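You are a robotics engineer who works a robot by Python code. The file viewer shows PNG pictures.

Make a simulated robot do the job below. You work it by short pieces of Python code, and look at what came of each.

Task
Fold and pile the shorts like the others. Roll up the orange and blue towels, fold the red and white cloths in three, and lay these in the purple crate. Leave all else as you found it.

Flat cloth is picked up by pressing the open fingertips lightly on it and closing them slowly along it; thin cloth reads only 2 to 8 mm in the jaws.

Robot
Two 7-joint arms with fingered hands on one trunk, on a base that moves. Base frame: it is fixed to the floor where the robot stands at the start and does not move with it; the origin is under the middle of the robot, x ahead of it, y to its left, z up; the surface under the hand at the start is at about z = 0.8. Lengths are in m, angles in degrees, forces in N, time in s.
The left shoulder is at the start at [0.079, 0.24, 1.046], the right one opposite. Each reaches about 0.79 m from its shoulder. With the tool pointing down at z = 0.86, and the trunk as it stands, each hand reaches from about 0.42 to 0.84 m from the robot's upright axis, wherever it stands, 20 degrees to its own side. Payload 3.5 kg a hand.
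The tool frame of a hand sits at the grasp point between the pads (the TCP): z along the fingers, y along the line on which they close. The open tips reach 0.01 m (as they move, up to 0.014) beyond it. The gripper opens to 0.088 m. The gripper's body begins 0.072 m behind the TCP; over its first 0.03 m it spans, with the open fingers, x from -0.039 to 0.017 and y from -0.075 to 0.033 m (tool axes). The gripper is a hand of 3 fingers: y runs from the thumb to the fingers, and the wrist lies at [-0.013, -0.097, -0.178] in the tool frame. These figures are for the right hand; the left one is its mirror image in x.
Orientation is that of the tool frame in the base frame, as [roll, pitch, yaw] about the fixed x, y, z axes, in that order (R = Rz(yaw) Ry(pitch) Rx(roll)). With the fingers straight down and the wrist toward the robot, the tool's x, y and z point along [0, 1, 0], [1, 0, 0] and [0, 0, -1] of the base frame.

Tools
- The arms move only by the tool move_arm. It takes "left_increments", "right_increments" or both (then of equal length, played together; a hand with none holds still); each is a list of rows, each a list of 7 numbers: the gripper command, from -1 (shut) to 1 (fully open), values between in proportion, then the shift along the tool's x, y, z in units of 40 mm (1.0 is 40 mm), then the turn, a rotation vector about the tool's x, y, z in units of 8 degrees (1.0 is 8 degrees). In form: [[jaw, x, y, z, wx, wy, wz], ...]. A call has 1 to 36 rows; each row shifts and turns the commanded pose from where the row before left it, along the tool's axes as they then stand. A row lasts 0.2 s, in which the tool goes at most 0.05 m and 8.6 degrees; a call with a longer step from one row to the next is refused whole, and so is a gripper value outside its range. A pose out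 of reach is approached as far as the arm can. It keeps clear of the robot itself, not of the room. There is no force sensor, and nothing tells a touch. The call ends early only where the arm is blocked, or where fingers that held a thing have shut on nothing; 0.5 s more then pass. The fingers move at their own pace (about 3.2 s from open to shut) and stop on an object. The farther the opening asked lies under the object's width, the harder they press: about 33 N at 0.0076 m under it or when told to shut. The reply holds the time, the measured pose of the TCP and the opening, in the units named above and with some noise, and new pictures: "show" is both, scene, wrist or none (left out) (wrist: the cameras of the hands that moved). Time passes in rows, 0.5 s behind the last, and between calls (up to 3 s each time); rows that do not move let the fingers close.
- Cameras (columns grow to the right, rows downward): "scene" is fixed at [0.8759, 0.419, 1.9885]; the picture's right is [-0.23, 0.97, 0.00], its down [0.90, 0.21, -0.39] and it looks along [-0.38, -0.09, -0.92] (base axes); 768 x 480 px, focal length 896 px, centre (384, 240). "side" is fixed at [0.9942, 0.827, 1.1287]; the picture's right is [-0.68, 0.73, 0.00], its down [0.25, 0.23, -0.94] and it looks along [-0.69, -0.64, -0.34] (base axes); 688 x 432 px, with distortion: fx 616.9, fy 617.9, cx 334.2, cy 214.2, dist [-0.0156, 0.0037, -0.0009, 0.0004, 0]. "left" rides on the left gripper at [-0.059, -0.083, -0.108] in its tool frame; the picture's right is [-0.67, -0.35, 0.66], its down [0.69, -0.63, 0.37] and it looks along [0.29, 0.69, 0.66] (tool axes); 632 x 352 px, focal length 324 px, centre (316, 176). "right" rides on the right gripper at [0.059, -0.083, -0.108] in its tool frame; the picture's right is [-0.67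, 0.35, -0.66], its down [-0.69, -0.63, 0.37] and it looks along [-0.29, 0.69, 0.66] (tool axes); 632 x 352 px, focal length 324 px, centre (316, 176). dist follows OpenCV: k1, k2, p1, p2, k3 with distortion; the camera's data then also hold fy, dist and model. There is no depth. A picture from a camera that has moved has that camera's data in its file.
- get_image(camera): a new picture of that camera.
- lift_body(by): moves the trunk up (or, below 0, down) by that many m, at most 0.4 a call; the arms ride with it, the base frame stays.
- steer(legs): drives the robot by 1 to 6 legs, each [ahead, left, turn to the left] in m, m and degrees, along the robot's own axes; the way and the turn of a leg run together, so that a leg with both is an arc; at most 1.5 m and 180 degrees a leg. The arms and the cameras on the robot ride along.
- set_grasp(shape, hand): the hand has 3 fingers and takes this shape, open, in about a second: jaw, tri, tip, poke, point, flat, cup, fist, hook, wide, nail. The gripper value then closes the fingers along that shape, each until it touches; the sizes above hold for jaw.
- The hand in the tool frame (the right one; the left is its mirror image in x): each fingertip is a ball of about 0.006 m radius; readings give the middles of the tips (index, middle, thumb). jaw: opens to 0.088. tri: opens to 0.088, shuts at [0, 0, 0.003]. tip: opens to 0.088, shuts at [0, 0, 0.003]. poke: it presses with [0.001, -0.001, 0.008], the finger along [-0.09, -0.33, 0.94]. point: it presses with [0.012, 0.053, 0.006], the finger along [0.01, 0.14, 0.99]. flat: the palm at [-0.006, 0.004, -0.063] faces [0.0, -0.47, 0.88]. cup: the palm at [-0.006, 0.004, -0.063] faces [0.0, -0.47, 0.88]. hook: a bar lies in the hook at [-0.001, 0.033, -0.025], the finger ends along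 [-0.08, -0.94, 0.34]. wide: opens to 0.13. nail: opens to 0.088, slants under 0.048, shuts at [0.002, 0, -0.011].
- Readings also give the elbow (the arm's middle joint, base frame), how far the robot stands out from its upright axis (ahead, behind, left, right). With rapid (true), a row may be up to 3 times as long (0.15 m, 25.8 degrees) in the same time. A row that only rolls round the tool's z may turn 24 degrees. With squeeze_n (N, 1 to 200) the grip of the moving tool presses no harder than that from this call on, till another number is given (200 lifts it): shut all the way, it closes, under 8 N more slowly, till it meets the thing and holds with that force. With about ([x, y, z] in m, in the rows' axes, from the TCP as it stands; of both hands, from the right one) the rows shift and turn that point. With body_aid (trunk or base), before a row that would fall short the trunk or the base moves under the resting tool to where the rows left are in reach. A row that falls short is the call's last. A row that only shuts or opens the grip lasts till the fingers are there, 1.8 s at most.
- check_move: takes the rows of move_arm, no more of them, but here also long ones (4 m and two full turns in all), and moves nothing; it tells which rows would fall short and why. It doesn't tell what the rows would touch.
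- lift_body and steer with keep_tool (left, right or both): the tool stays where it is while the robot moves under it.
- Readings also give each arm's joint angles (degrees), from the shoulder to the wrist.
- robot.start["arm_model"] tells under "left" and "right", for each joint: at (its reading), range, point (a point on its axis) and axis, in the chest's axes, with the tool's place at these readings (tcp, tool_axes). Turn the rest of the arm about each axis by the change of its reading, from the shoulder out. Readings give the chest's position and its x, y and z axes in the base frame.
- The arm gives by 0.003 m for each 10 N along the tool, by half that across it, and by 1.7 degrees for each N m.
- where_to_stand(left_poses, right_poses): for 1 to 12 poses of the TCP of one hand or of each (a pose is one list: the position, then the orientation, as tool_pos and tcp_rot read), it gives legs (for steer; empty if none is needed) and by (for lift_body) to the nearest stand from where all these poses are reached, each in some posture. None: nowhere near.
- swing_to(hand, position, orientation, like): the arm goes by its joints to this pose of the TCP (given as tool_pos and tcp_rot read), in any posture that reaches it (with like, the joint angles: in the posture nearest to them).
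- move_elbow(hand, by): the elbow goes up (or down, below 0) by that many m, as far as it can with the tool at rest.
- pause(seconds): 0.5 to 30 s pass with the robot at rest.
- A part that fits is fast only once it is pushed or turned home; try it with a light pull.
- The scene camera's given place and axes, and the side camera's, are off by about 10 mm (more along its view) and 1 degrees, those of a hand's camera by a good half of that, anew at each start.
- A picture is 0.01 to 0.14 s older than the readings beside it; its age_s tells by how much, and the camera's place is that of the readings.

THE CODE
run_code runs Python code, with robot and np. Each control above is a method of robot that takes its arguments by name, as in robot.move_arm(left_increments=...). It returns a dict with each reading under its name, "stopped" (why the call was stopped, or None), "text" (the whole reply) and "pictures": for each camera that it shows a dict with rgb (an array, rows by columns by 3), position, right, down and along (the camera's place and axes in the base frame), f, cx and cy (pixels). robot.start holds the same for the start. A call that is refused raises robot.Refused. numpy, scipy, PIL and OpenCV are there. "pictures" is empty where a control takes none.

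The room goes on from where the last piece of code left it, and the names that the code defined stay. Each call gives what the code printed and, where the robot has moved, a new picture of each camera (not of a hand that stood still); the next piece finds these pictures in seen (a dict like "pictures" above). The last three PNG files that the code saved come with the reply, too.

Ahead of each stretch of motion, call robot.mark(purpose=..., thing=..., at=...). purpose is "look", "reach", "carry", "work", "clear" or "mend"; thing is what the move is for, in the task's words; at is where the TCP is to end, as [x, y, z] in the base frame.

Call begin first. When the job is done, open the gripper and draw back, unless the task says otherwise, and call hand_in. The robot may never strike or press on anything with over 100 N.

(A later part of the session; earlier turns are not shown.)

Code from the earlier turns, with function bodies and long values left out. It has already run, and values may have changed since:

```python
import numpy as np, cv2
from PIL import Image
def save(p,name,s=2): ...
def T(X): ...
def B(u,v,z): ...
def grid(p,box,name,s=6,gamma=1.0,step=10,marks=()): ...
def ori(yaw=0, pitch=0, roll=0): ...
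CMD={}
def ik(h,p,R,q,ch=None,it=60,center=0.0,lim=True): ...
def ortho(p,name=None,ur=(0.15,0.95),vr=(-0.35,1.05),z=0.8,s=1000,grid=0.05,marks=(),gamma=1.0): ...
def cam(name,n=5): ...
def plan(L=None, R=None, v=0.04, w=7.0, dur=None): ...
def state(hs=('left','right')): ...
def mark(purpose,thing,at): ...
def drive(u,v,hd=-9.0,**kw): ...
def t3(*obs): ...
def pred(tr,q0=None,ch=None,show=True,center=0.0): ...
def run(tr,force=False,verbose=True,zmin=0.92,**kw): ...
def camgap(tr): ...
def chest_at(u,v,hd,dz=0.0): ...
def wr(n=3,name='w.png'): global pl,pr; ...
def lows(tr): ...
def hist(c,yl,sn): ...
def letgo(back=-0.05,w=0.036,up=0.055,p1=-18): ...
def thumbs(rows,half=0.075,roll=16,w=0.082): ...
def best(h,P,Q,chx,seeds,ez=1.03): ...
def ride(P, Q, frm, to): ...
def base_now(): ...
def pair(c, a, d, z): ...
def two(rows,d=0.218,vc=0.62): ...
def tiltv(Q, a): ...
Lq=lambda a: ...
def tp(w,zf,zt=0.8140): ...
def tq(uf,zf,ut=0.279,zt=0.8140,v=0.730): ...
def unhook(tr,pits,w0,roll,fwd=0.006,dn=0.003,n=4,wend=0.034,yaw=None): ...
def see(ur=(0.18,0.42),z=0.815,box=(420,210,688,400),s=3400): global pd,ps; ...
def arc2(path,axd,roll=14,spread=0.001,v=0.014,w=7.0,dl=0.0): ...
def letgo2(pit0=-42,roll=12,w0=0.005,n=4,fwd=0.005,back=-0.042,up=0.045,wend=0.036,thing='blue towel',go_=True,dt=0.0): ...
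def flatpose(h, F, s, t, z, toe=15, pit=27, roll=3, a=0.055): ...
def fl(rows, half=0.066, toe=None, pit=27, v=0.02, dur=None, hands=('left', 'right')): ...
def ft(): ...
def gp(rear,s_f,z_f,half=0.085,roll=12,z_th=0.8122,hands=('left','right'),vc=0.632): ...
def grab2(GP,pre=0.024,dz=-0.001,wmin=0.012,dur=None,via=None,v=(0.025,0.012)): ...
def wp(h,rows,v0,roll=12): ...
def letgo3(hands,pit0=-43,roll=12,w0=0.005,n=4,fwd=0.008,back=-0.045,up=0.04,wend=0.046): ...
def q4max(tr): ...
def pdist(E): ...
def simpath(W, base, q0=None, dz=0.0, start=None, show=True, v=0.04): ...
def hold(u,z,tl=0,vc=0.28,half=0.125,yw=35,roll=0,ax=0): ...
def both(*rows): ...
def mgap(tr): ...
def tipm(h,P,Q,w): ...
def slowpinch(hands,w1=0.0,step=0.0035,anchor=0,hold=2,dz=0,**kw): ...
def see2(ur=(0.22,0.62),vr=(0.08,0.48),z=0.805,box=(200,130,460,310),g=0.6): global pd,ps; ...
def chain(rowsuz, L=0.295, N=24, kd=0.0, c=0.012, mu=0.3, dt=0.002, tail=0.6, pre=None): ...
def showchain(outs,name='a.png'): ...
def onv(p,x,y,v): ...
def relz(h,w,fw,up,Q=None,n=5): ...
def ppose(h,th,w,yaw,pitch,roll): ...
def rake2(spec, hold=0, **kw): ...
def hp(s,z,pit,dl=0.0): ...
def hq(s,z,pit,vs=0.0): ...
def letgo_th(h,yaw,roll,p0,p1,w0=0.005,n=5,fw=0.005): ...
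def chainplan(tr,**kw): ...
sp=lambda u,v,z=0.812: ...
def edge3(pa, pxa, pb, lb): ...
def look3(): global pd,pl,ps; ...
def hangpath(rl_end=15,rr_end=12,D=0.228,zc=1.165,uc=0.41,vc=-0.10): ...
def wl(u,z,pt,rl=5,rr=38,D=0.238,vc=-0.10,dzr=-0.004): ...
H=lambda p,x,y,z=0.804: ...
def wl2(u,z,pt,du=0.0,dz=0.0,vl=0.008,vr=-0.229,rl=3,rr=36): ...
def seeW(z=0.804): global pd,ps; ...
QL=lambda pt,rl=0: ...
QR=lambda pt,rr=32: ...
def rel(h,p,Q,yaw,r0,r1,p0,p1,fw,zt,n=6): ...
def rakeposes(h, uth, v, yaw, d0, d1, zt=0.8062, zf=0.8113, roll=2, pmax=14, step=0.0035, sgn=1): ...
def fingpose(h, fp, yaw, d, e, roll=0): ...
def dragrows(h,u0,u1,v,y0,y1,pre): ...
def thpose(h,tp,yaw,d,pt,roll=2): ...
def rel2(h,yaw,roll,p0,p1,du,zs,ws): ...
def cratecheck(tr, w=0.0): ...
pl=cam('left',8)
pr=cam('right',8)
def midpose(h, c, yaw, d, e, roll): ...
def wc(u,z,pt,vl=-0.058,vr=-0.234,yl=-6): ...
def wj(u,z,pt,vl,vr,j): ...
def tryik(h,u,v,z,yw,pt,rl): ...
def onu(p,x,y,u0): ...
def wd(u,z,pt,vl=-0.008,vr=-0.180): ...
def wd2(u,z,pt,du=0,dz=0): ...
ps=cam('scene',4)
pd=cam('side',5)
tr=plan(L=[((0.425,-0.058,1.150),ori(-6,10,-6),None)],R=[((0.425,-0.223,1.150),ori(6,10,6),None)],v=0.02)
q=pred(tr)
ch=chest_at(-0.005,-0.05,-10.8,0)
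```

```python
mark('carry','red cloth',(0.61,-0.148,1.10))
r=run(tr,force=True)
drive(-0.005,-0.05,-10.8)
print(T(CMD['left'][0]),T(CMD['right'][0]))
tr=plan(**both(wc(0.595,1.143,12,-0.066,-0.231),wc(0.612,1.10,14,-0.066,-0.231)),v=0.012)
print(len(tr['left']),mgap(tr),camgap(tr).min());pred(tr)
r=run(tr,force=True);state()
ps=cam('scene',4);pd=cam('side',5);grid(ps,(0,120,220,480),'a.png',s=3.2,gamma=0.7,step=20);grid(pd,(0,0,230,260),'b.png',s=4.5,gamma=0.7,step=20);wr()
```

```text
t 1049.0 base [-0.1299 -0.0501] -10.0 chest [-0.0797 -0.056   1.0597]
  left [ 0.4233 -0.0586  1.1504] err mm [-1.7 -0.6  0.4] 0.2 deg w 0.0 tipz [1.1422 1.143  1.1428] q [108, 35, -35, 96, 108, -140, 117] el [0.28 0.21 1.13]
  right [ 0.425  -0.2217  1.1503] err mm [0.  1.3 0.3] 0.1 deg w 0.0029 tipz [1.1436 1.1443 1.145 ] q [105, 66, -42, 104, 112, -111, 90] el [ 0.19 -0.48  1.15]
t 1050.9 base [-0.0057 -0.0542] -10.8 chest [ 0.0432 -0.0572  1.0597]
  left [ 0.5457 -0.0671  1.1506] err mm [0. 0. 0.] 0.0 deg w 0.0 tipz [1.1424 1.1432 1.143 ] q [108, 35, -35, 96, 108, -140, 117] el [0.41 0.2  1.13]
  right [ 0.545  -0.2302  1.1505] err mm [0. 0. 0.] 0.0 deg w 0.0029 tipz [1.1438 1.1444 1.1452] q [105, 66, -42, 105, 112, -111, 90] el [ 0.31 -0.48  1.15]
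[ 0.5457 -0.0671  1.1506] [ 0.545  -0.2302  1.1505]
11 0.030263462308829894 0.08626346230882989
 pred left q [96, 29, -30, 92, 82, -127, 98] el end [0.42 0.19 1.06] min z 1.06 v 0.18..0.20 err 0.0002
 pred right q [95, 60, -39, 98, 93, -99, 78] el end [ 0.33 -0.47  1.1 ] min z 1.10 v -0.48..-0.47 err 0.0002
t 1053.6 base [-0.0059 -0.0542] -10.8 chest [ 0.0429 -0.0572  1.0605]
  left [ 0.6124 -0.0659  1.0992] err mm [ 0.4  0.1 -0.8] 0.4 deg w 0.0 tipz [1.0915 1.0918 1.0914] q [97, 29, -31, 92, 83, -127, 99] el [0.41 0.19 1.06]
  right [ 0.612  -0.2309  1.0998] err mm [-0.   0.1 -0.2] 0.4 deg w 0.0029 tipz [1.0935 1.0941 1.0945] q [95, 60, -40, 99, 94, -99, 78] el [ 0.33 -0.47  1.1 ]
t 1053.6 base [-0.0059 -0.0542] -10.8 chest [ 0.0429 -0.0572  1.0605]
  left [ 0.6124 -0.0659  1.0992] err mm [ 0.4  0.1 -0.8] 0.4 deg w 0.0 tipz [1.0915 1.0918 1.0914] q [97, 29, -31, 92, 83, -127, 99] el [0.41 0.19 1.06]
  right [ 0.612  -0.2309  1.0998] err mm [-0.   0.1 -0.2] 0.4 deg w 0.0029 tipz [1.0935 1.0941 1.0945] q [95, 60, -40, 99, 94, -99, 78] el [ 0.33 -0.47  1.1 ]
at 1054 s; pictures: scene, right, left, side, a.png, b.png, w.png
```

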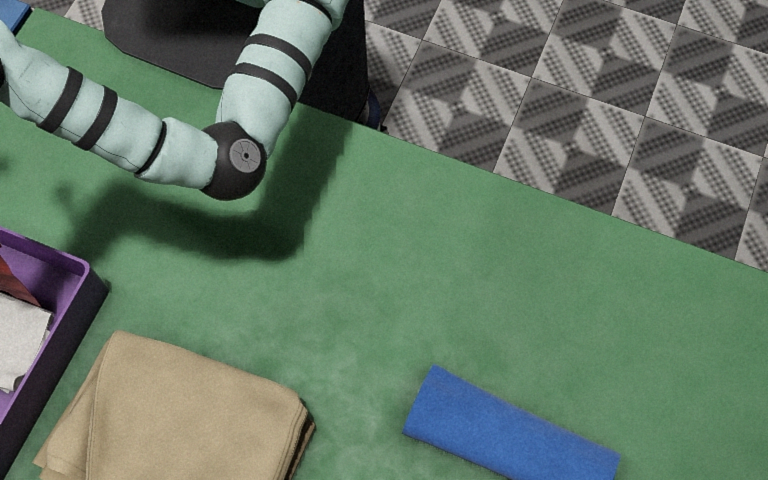

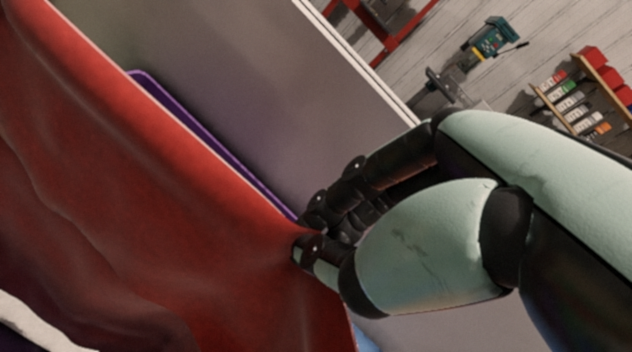

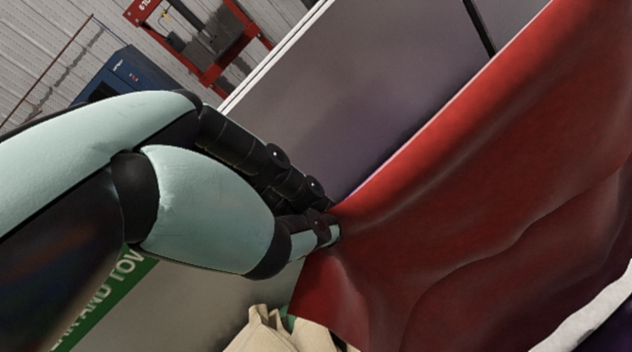

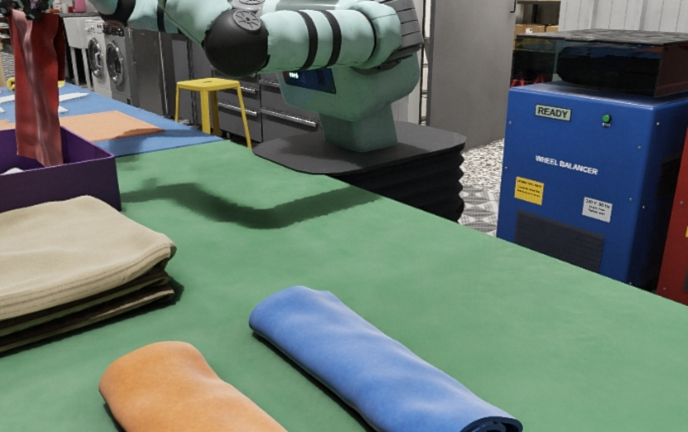

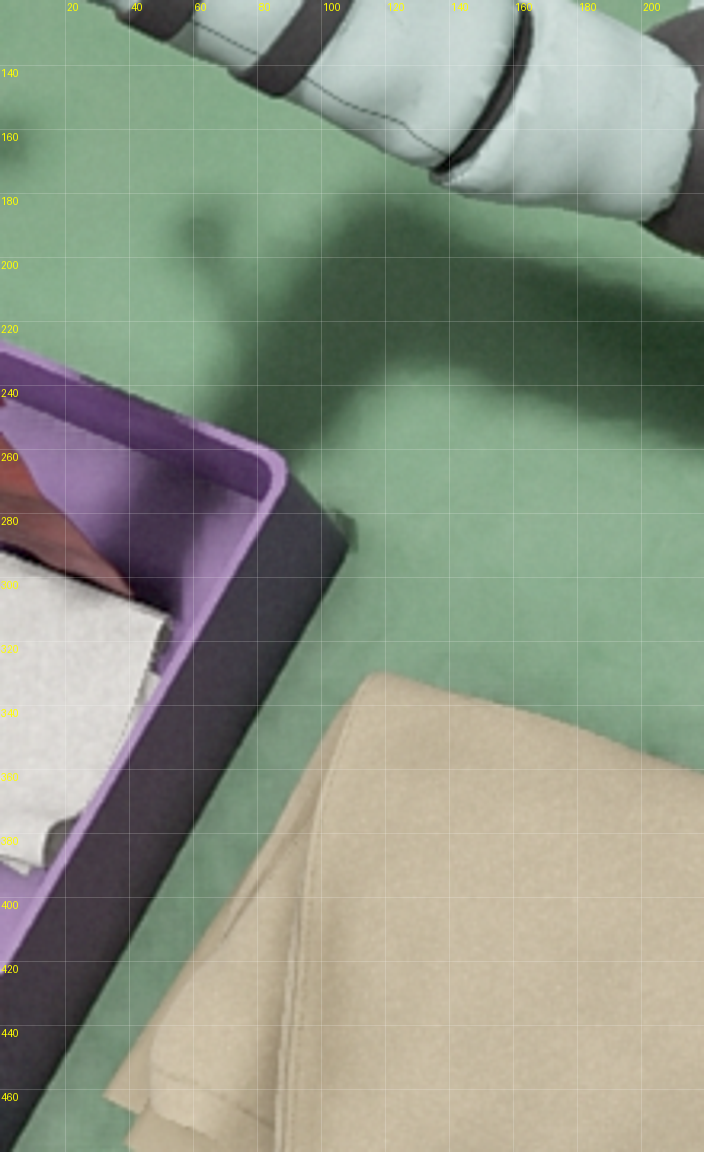

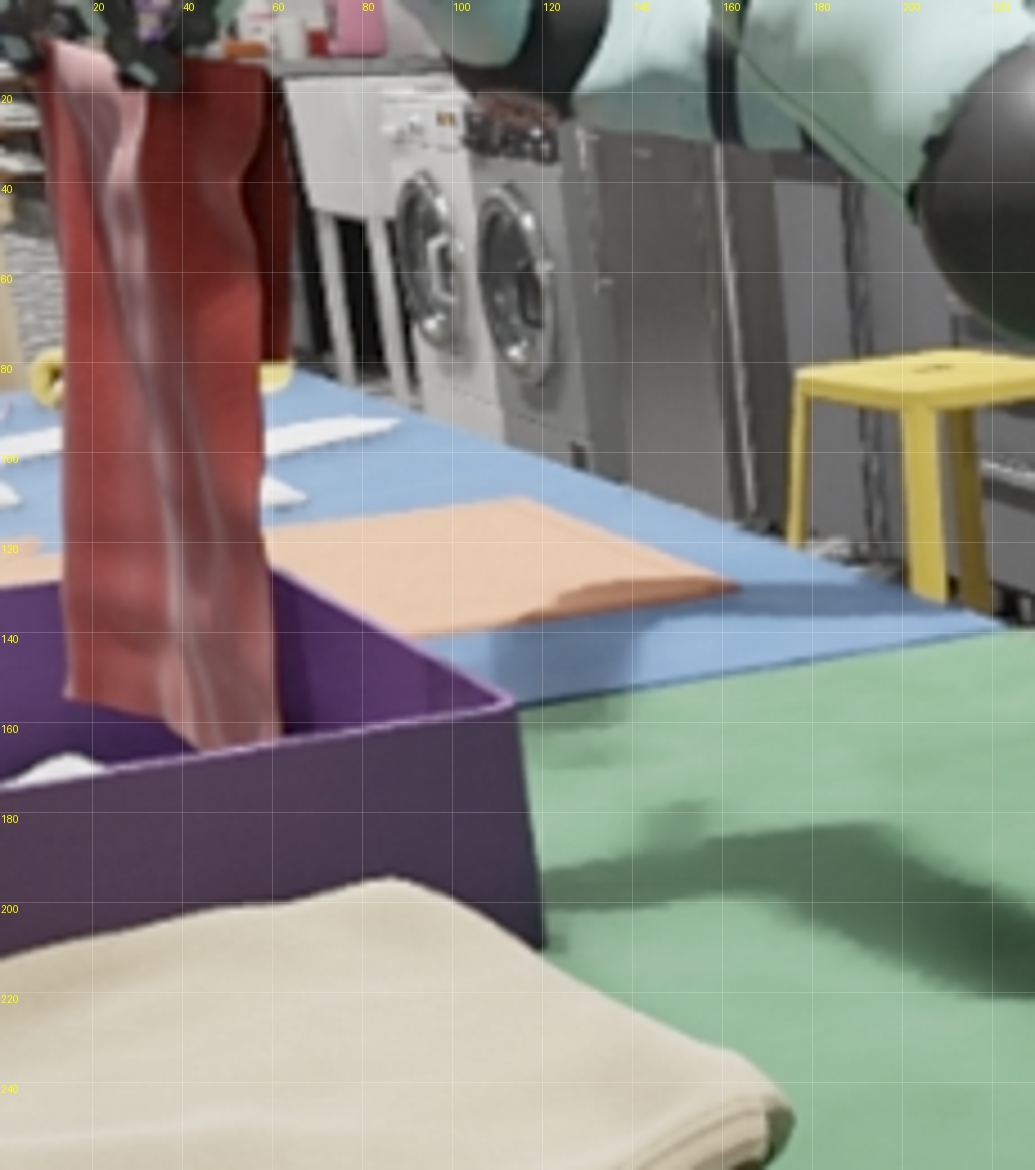

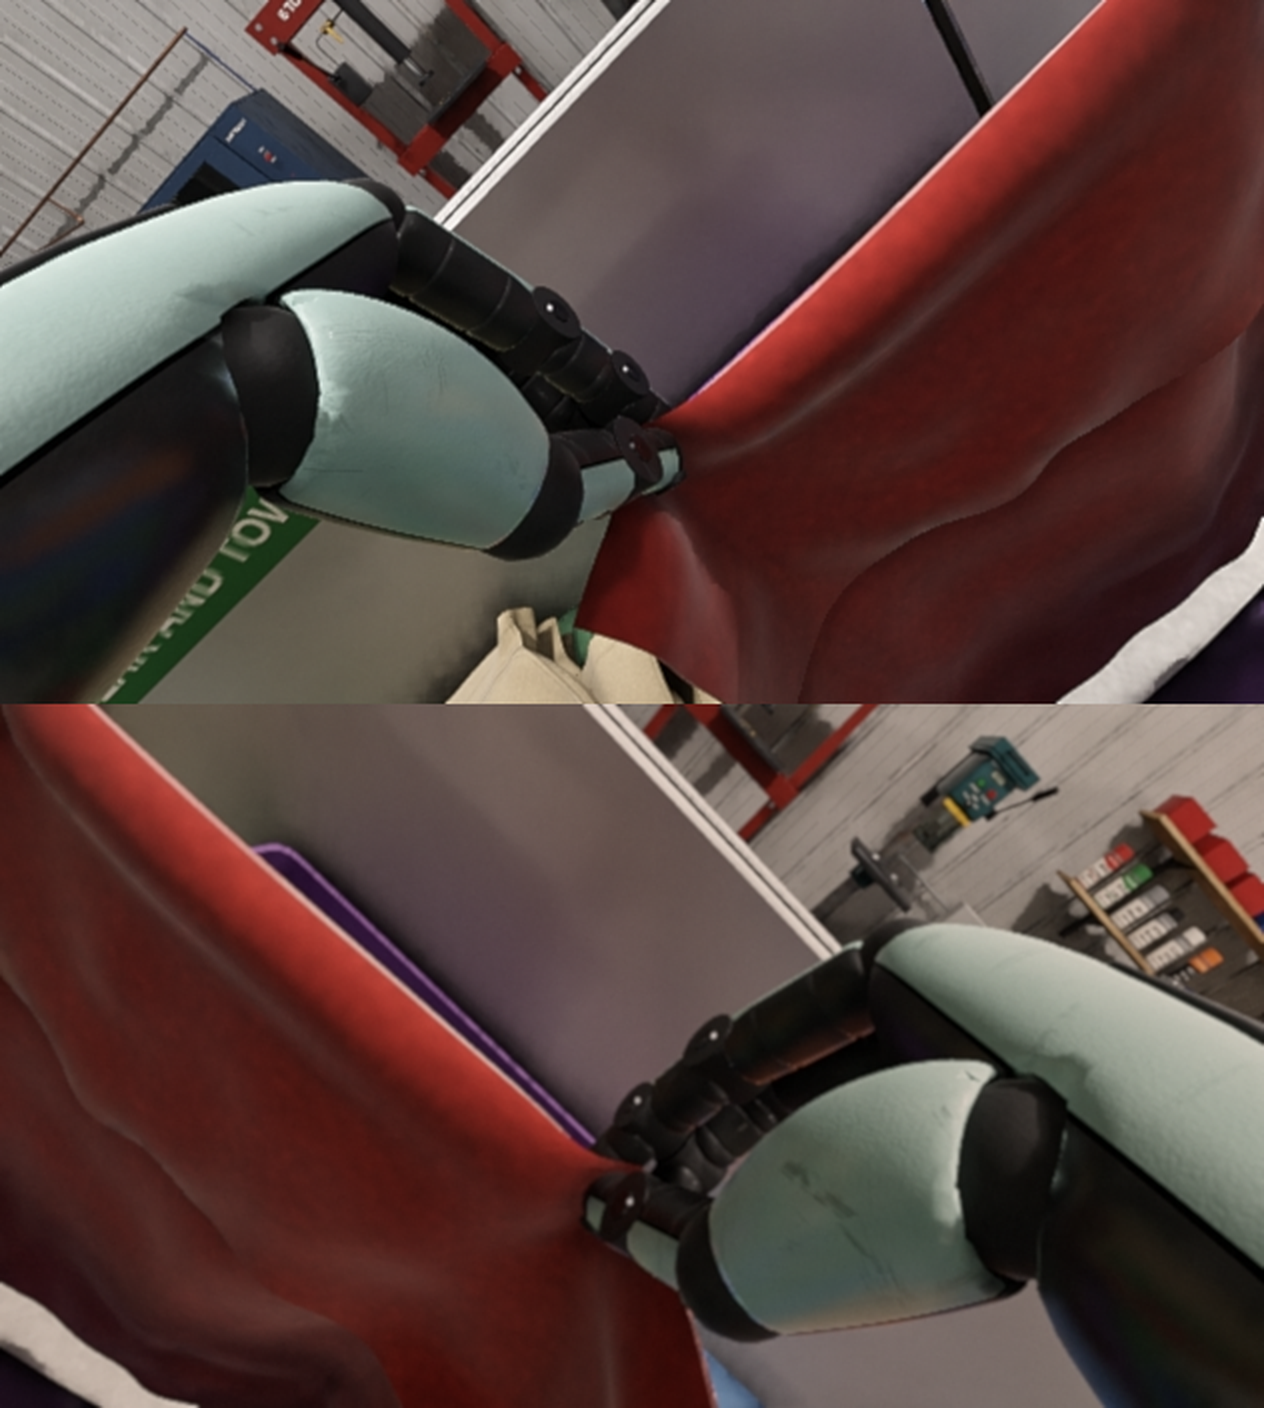

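```python
print(H(ps,41,306,0.857),H(ps,0,289,0.857))
for x,y in [(530,351),(560,330),(590,305),(615,283),(631,262)]: print('L',H(pl,x,y,0.857))
for x,y in [(0,290),(30,312),(60,335),(98,351)]: print('R',H(pr,x,y,0.857))
print('white',[H(pl,x,y,0.815) for x,y in [(571,351),(600,325),(631,297)]],[H(pr,x,y,0.815) for x,y in [(0,318),(30,338),(55,351)]])
print(H(pd,15,154,0.857))
```

```text
[ 0.62   -0.0232  0.857 ] [ 0.6194 -0.0863  0.857 ]
L [ 0.6161 -0.0908  0.857 ]
L [ 0.6149 -0.1196  0.857 ]
L [ 0.6158 -0.1497  0.857 ]
L [ 0.6171 -0.175   0.857 ]
L [ 0.6214 -0.1956  0.857 ]
R [ 0.6168 -0.114   0.857 ]
R [ 0.6175 -0.1411  0.857 ]
R [ 0.6177 -0.1697  0.857 ]
R [ 0.6247 -0.1999  0.857 ]
white [array([ 0.6131, -0.1154,  0.815 ]), array([ 0.6151, -0.1481,  0.815 ]), array([ 0.6174, -0.1825,  0.815 ])] [array([ 0.6157, -0.1231,  0.815 ]), array([ 0.6172, -0.1515,  0.815 ]), array([ 0.6205, -0.1738,  0.815 ])]
[ 0.6409 -0.2462  0.857 ]
at 1054 s; pictures: none, as the robot has not moved
```

```python
vl,vr=-0.066,-0.231
def wd(u,z,pt,du=0.0,j=None): return ((u,vl,z),ori(-6,pt,-6),j),((u+du,vr,z),ori(6,pt,6),j)
tr=plan(**both(wd(0.614,1.076,14),wd(0.620,1.062,14),wd(0.637,1.047,15),wd(0.666,1.022,16,0.002),wd(0.696,0.993,17,0.004),wd(0.717,0.967,18,0.005),wd(0.726,0.935,17,0.006)),v=0.011)
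print(len(tr['left']),mgap(tr),camgap(tr).min(),cratecheck(tr));pred(tr)
mark('work','red cloth',(0.728,-0.148,0.935))
r=run(tr,force=True);state()
ps=cam('scene',4);pd=cam('side',5);grid(ps,(0,220,160,480),'a.png',s=4.2,gamma=0.7,step=20);grid(pd,(0,30,160,230),'b.png',s=5,gamma=0.7,step=20);wr()
```

```text
21 0.033821621312324635 0.08982162131232463 {'left': (np.float64(0.0829), ('left', 20, 1)), 'right': (np.float64(0.0778), ('right', 20, 1))}
 pred left q [84, 25, -39, 71, 49, -82, 72] el end [0.4  0.18 0.99] min z 0.99 v 0.18..0.19 err 0.0003
 pred right q [81, 44, -43, 75, 65, -67, 56] el end [ 0.36 -0.43  1.01] min z 1.01 v -0.48..-0.43 err 0.0003
t 1059.1 base [-0.0059 -0.0542] -10.8 chest [ 0.0434 -0.057   1.0605]
  left [ 0.7255 -0.0659  0.9345] err mm [-0.5  0.1 -0.5] 0.2 deg w 0.0 tipz [0.9271 0.9271 0.9266] q [84, 25, -39, 72, 49, -83, 73] el [0.4  0.19 0.98]
  right [ 0.7324 -0.2305  0.9349] err mm [ 0.4  0.5 -0.1] 0.5 deg w 0.0029 tipz [0.929  0.9295 0.9286] q [81, 45, -43, 76, 64, -68, 56] el [ 0.35 -0.43  1.01]
t 1059.1 base [-0.0059 -0.0542] -10.8 chest [ 0.0434 -0.057   1.0605]
  left [ 0.7255 -0.0659  0.9345] err mm [-0.5  0.1 -0.5] 0.2 deg w 0.0 tipz [0.9271 0.9271 0.9266] q [84, 25, -39, 72, 49, -83, 73] el [0.4  0.19 0.98]
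  right [ 0.7324 -0.2305  0.9349] err mm [ 0.4  0.5 -0.1] 0.5 deg w 0.0029 tipz [0.929  0.9295 0.9286] q [81, 45, -43, 76, 64, -68, 56] el [ 0.35 -0.43  1.01]
at 1060 s; pictures: scene, right, left, side, a.png, b.png, w.png
```

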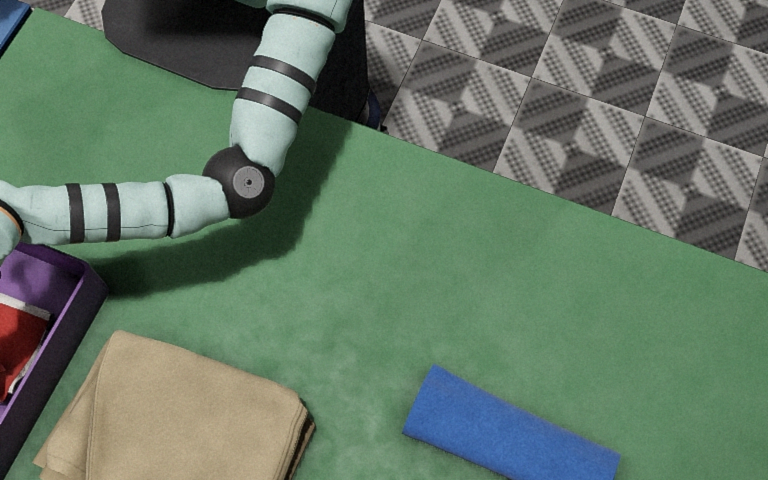

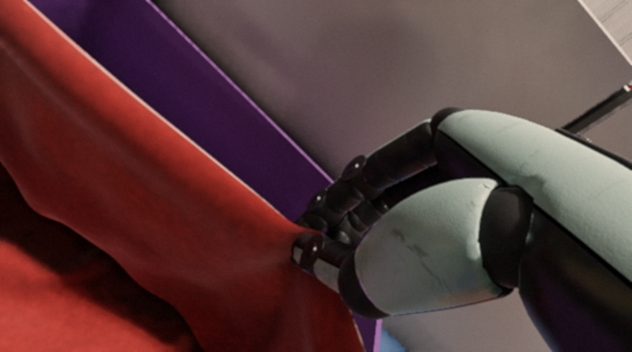

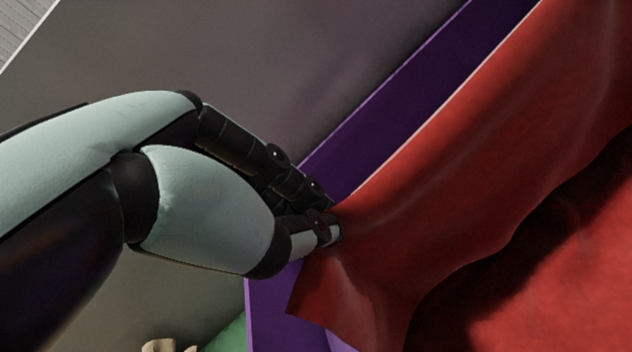

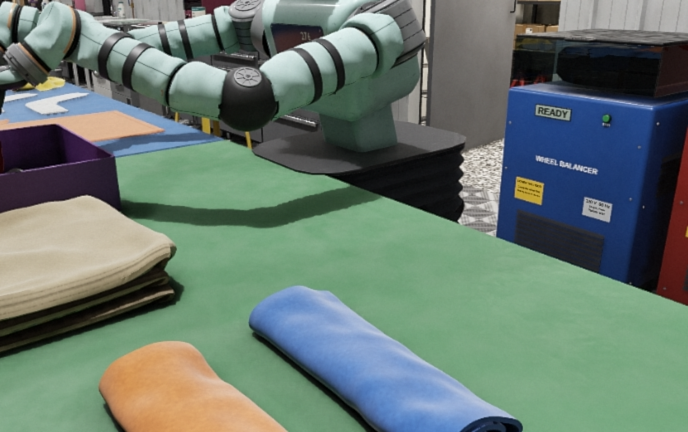

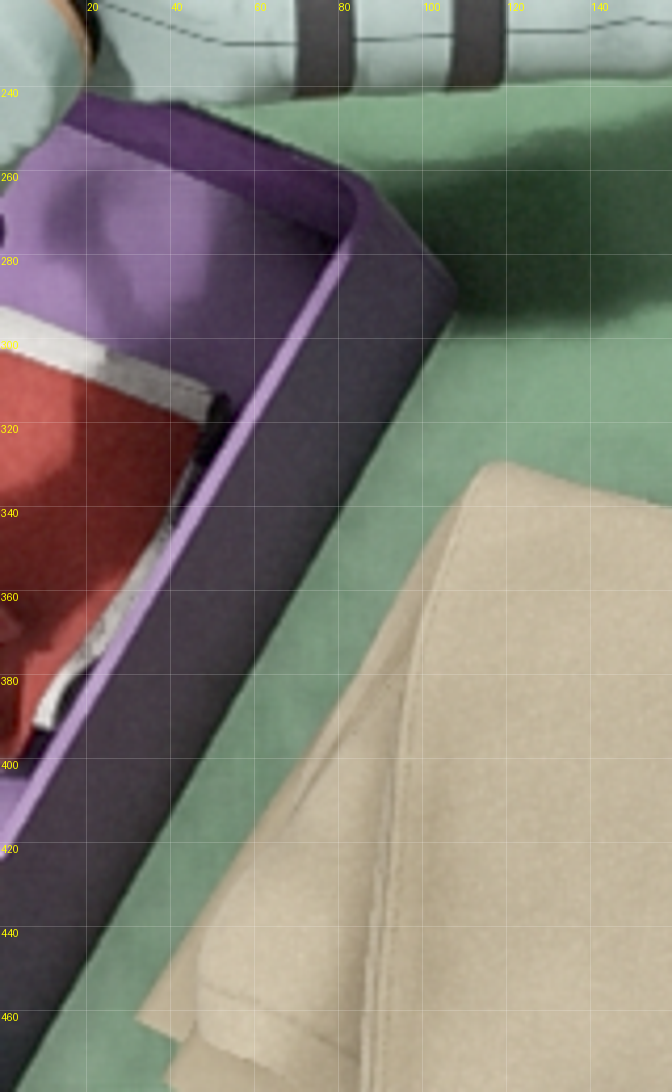

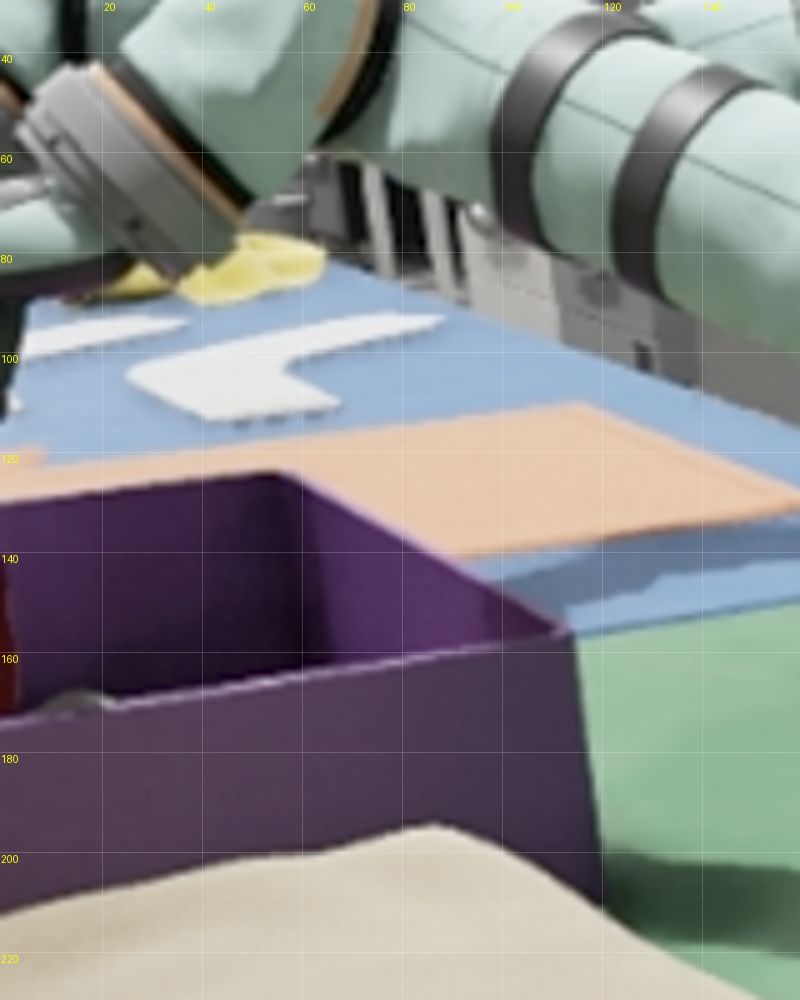

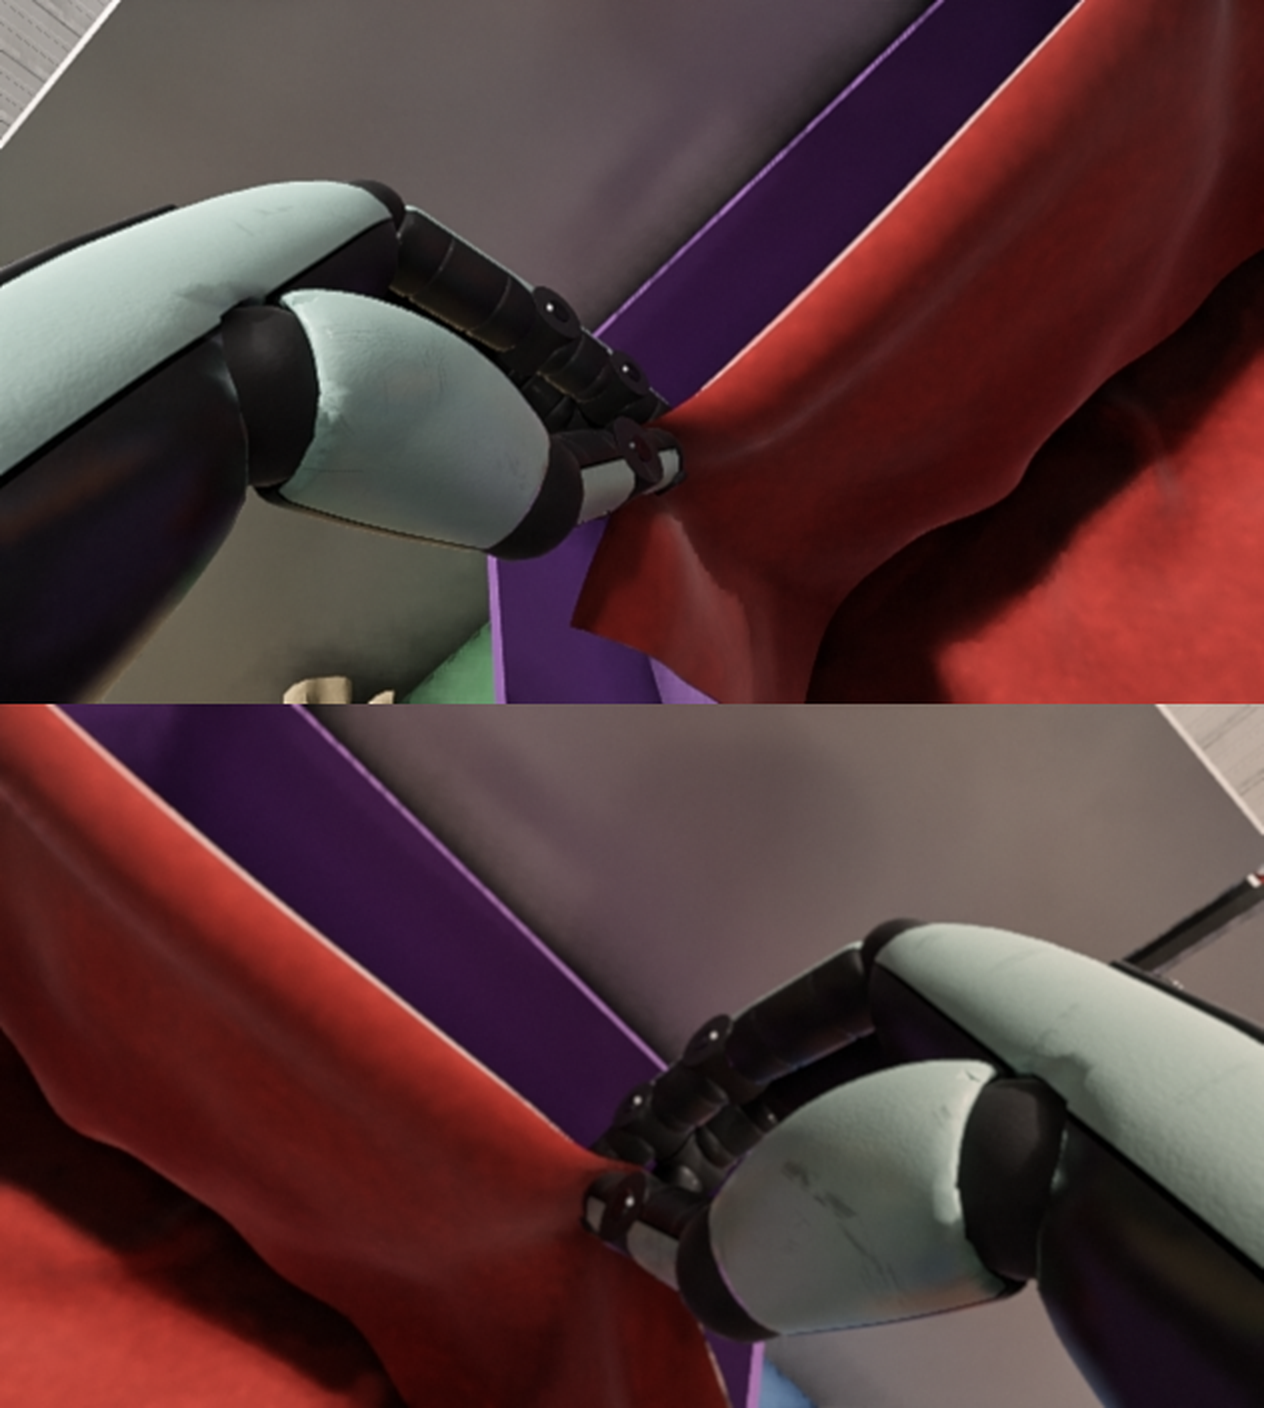

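```python
print(H(ps,47,321,0.822),H(ps,0,303,0.822),'far',H(ps,6,403,0.815))
Lp=[(404,351),(410,318),(430,290),(465,266),(505,247),(520,223),(555,188),(590,165),(631,124)]
Rp=[(0,162),(15,180),(32,205),(60,220),(110,252),(135,280),(178,310),(200,351)]
for z in (0.835,0.845):
    print(z,'L',[H(pl,x,y,z)[:2].round(3).tolist() for x,y in Lp]);print(z,'R',[H(pr,x,y,z)[:2].round(3).tolist() for x,y in Rp])
a=ortho(pl,None,(0.62,0.80),(-0.31,0.0),0.84,3500,0.02,gamma=0.6);b=ortho(pr,None,(0.62,0.80),(-0.31,0.0),0.84,3500,0.02,gamma=0.6)
Image.fromarray(np.concatenate([np.array(a),np.array(b)],0)).save('a.png')
```

```text
[ 0.6301 -0.0222  0.822 ] [ 0.6314 -0.095   0.822 ] far [ 0.7479 -0.0188  0.815 ]
0.835 L [[0.722, -0.043], [0.735, -0.057], [0.74, -0.076], [0.738, -0.102], [0.73, -0.125], [0.736, -0.141], [0.738, -0.168], [0.735, -0.189], [0.738, -0.22]]
0.835 R [[0.74, -0.093], [0.738, -0.105], [0.733, -0.121], [0.737, -0.135], [0.741, -0.165], [0.738, -0.185], [0.74, -0.214], [0.73, -0.238]]
0.845 L [[0.716, -0.047], [0.728, -0.059], [0.733, -0.078], [0.73, -0.102], [0.724, -0.124], [0.729, -0.139], [0.731, -0.164], [0.728, -0.184], [0.731, -0.213]]
0.845 R [[0.734, -0.098], [0.732, -0.11], [0.728, -0.125], [0.731, -0.138], [0.734, -0.166], [0.732, -0.186], [0.734, -0.213], [0.725, -0.236]]
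at 1060 s; pictures: a.png
```

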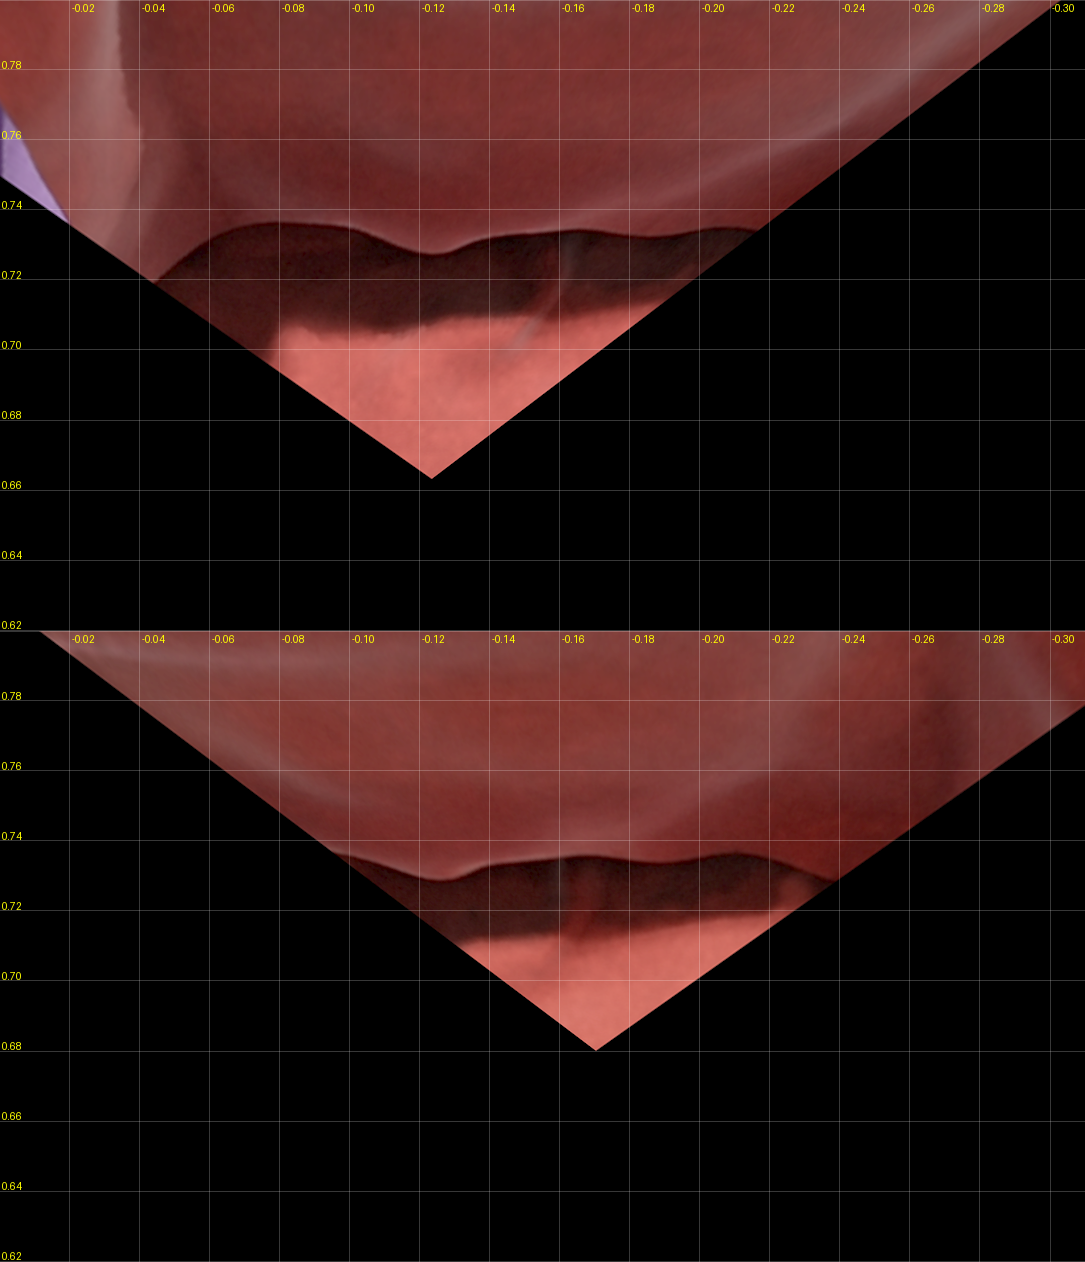

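```python
P=[(0.733,0.924,17),(0.731,0.915,16),(0.718,0.911,15),(0.699,0.904,13),(0.678,0.890,11),(0.659,0.872,8),(0.647,0.855,6),(0.641,0.841,5)]
tr=plan(**both(*[wd(u,z,pt,0.006) for u,z,pt in P]),v=0.009)
print(len(tr['left']),mgap(tr),camgap(tr).min(),cratecheck(tr),lows(tr));pred(tr)
mark('work','red cloth',(0.644,-0.148,0.841))
if min(x[0] for x in cratecheck(tr).values())>0.003:
    r=run(tr,force=True,zmin=0.89);state()
    ps=cam('scene',4);grid(ps,(0,220,160,480),'a.png',s=4.2,gamma=0.7,step=20);wr()
```

```text
17 0.030585274564222716 0.08658527456422271 {'left': (np.float64(0.025), ('near', 16, 12)), 'right': (np.float64(0.0267), ('near', 16, 12))} {'left': np.float64(0.8314), 'right': np.float64(0.8314)}
 pred left q [72, 25, -40, 86, 56, -96, 83] el end [0.38 0.21 0.92] min z 0.92 v 0.18..0.21 err 0.0003
 pred right q [70, 49, -46, 91, 68, -77, 68] el end [ 0.33 -0.46  0.97] min z 0.97 v -0.46..-0.42 err 0.0002
t 1063.6 base [-0.0059 -0.0542] -10.8 chest [ 0.0433 -0.0571  1.0597]
  left [ 0.6408 -0.0663  0.8407] err mm [-0.2 -0.3 -0.3] 0.0 deg w 0.0 tipz [0.8317 0.8332 0.8333] q [72, 25, -40, 87, 56, -97, 84] el [0.38 0.21 0.92]
  right [ 0.6473 -0.2308  0.8411] err mm [0.3 0.2 0.1] 0.2 deg w 0.0029 tipz [0.8338 0.8346 0.8346] q [70, 49, -45, 92, 69, -77, 68] el [ 0.32 -0.46  0.97]
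t 1063.6 base [-0.0059 -0.0542] -10.8 chest [ 0.0433 -0.0571  1.0597]
  left [ 0.6408 -0.0663  0.8407] err mm [-0.2 -0.3 -0.3] 0.0 deg w 0.0 tipz [0.8317 0.8332 0.8333] q [72, 25, -40, 87, 56, -97, 84] el [0.38 0.21 0.92]
  right [ 0.6473 -0.2308  0.8411] err mm [0.3 0.2 0.1] 0.2 deg w 0.0029 tipz [0.8338 0.8346 0.8346] q [70, 49, -45, 92, 69, -77, 68] el [ 0.32 -0.46  0.97]
at 1064 s; pictures: scene, right, left, side, a.png, w.png
```

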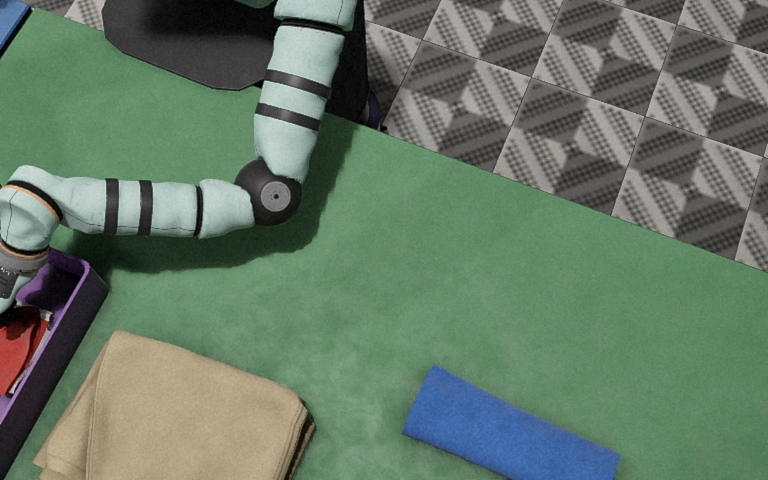

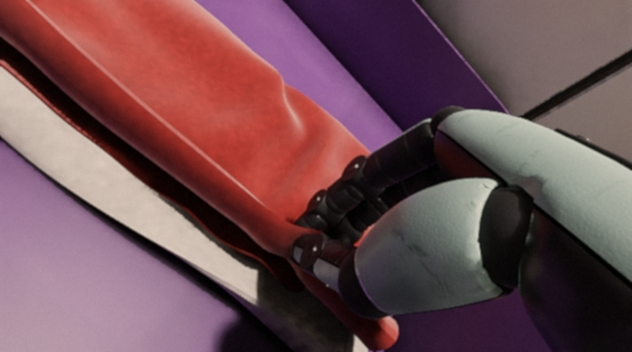

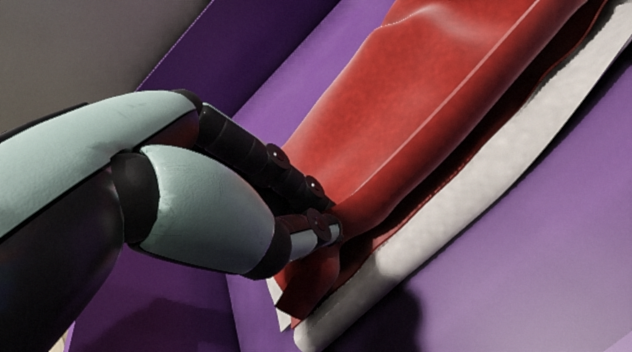

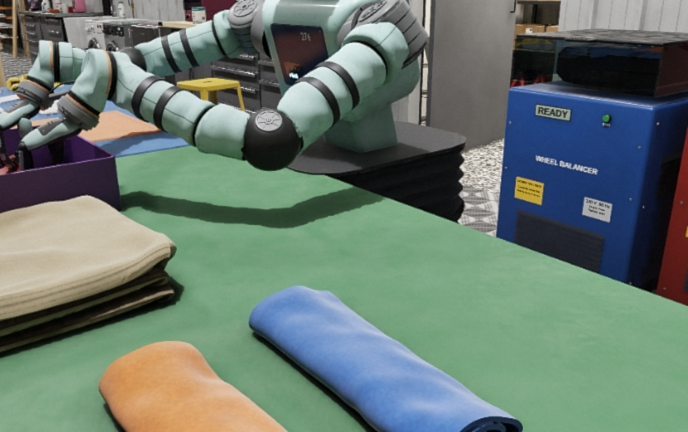

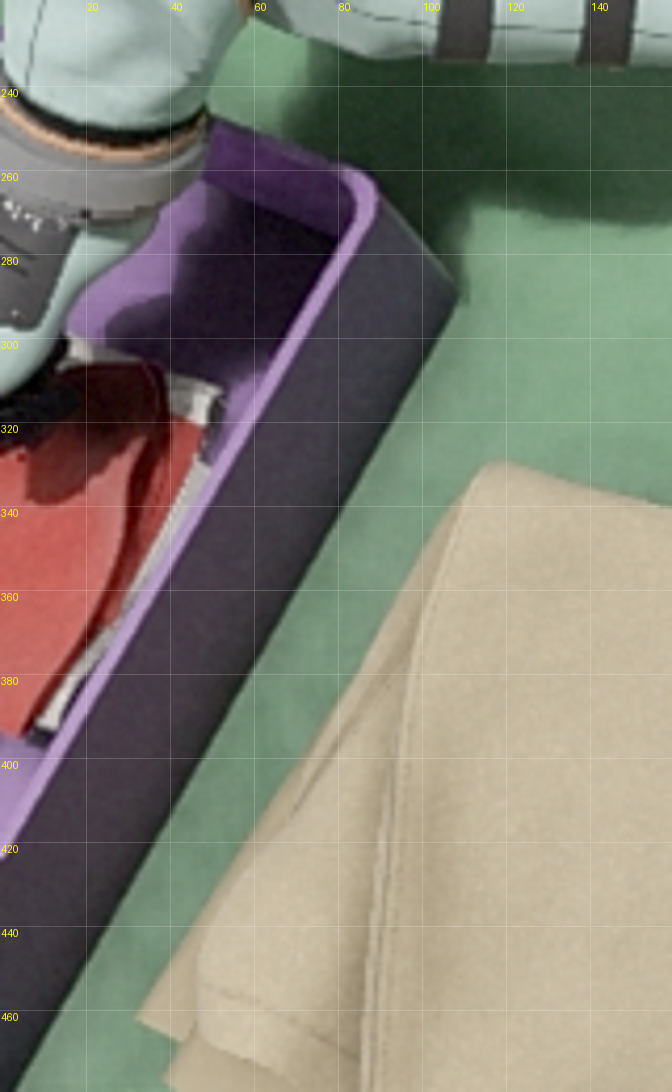

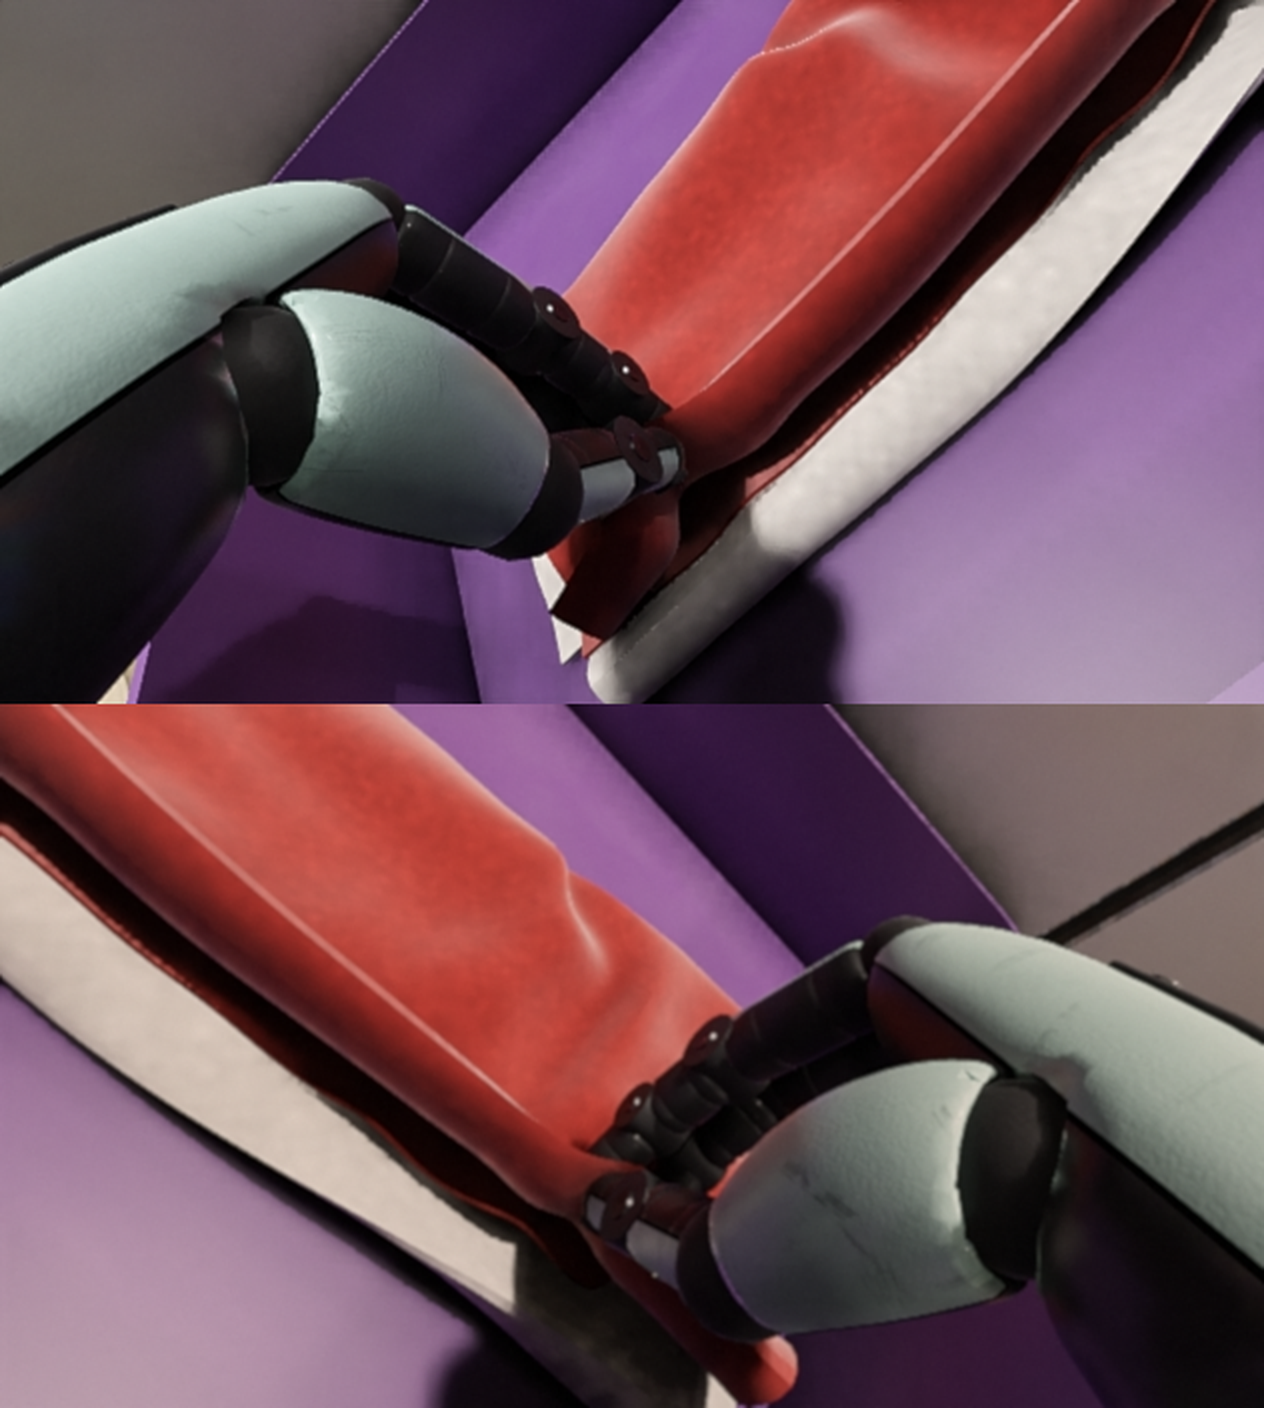

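```python
a=ortho(pl,None,(0.58,0.80),(-0.32,0.02),0.825,3000,0.02,gamma=0.6);b=ortho(pr,None,(0.58,0.80),(-0.32,0.02),0.825,3000,0.02,gamma=0.6)
Image.fromarray(np.concatenate([np.array(a),np.array(b)],0)).save('a.png')
print(H(ps,4,395,0.825),H(ps,47,321,0.822),H(ps,37,307,0.84))
t3((pl,381,27),(pr,283,82))
```

```text
[ 0.7401 -0.022   0.825 ] [ 0.6301 -0.0222  0.822 ] [ 0.6205 -0.036   0.84  ]
[ 0.7314 -0.1663  0.8354] [[-0.8, -0.7], [-0.7, 0.9]]
at 1064 s; pictures: a.png
```

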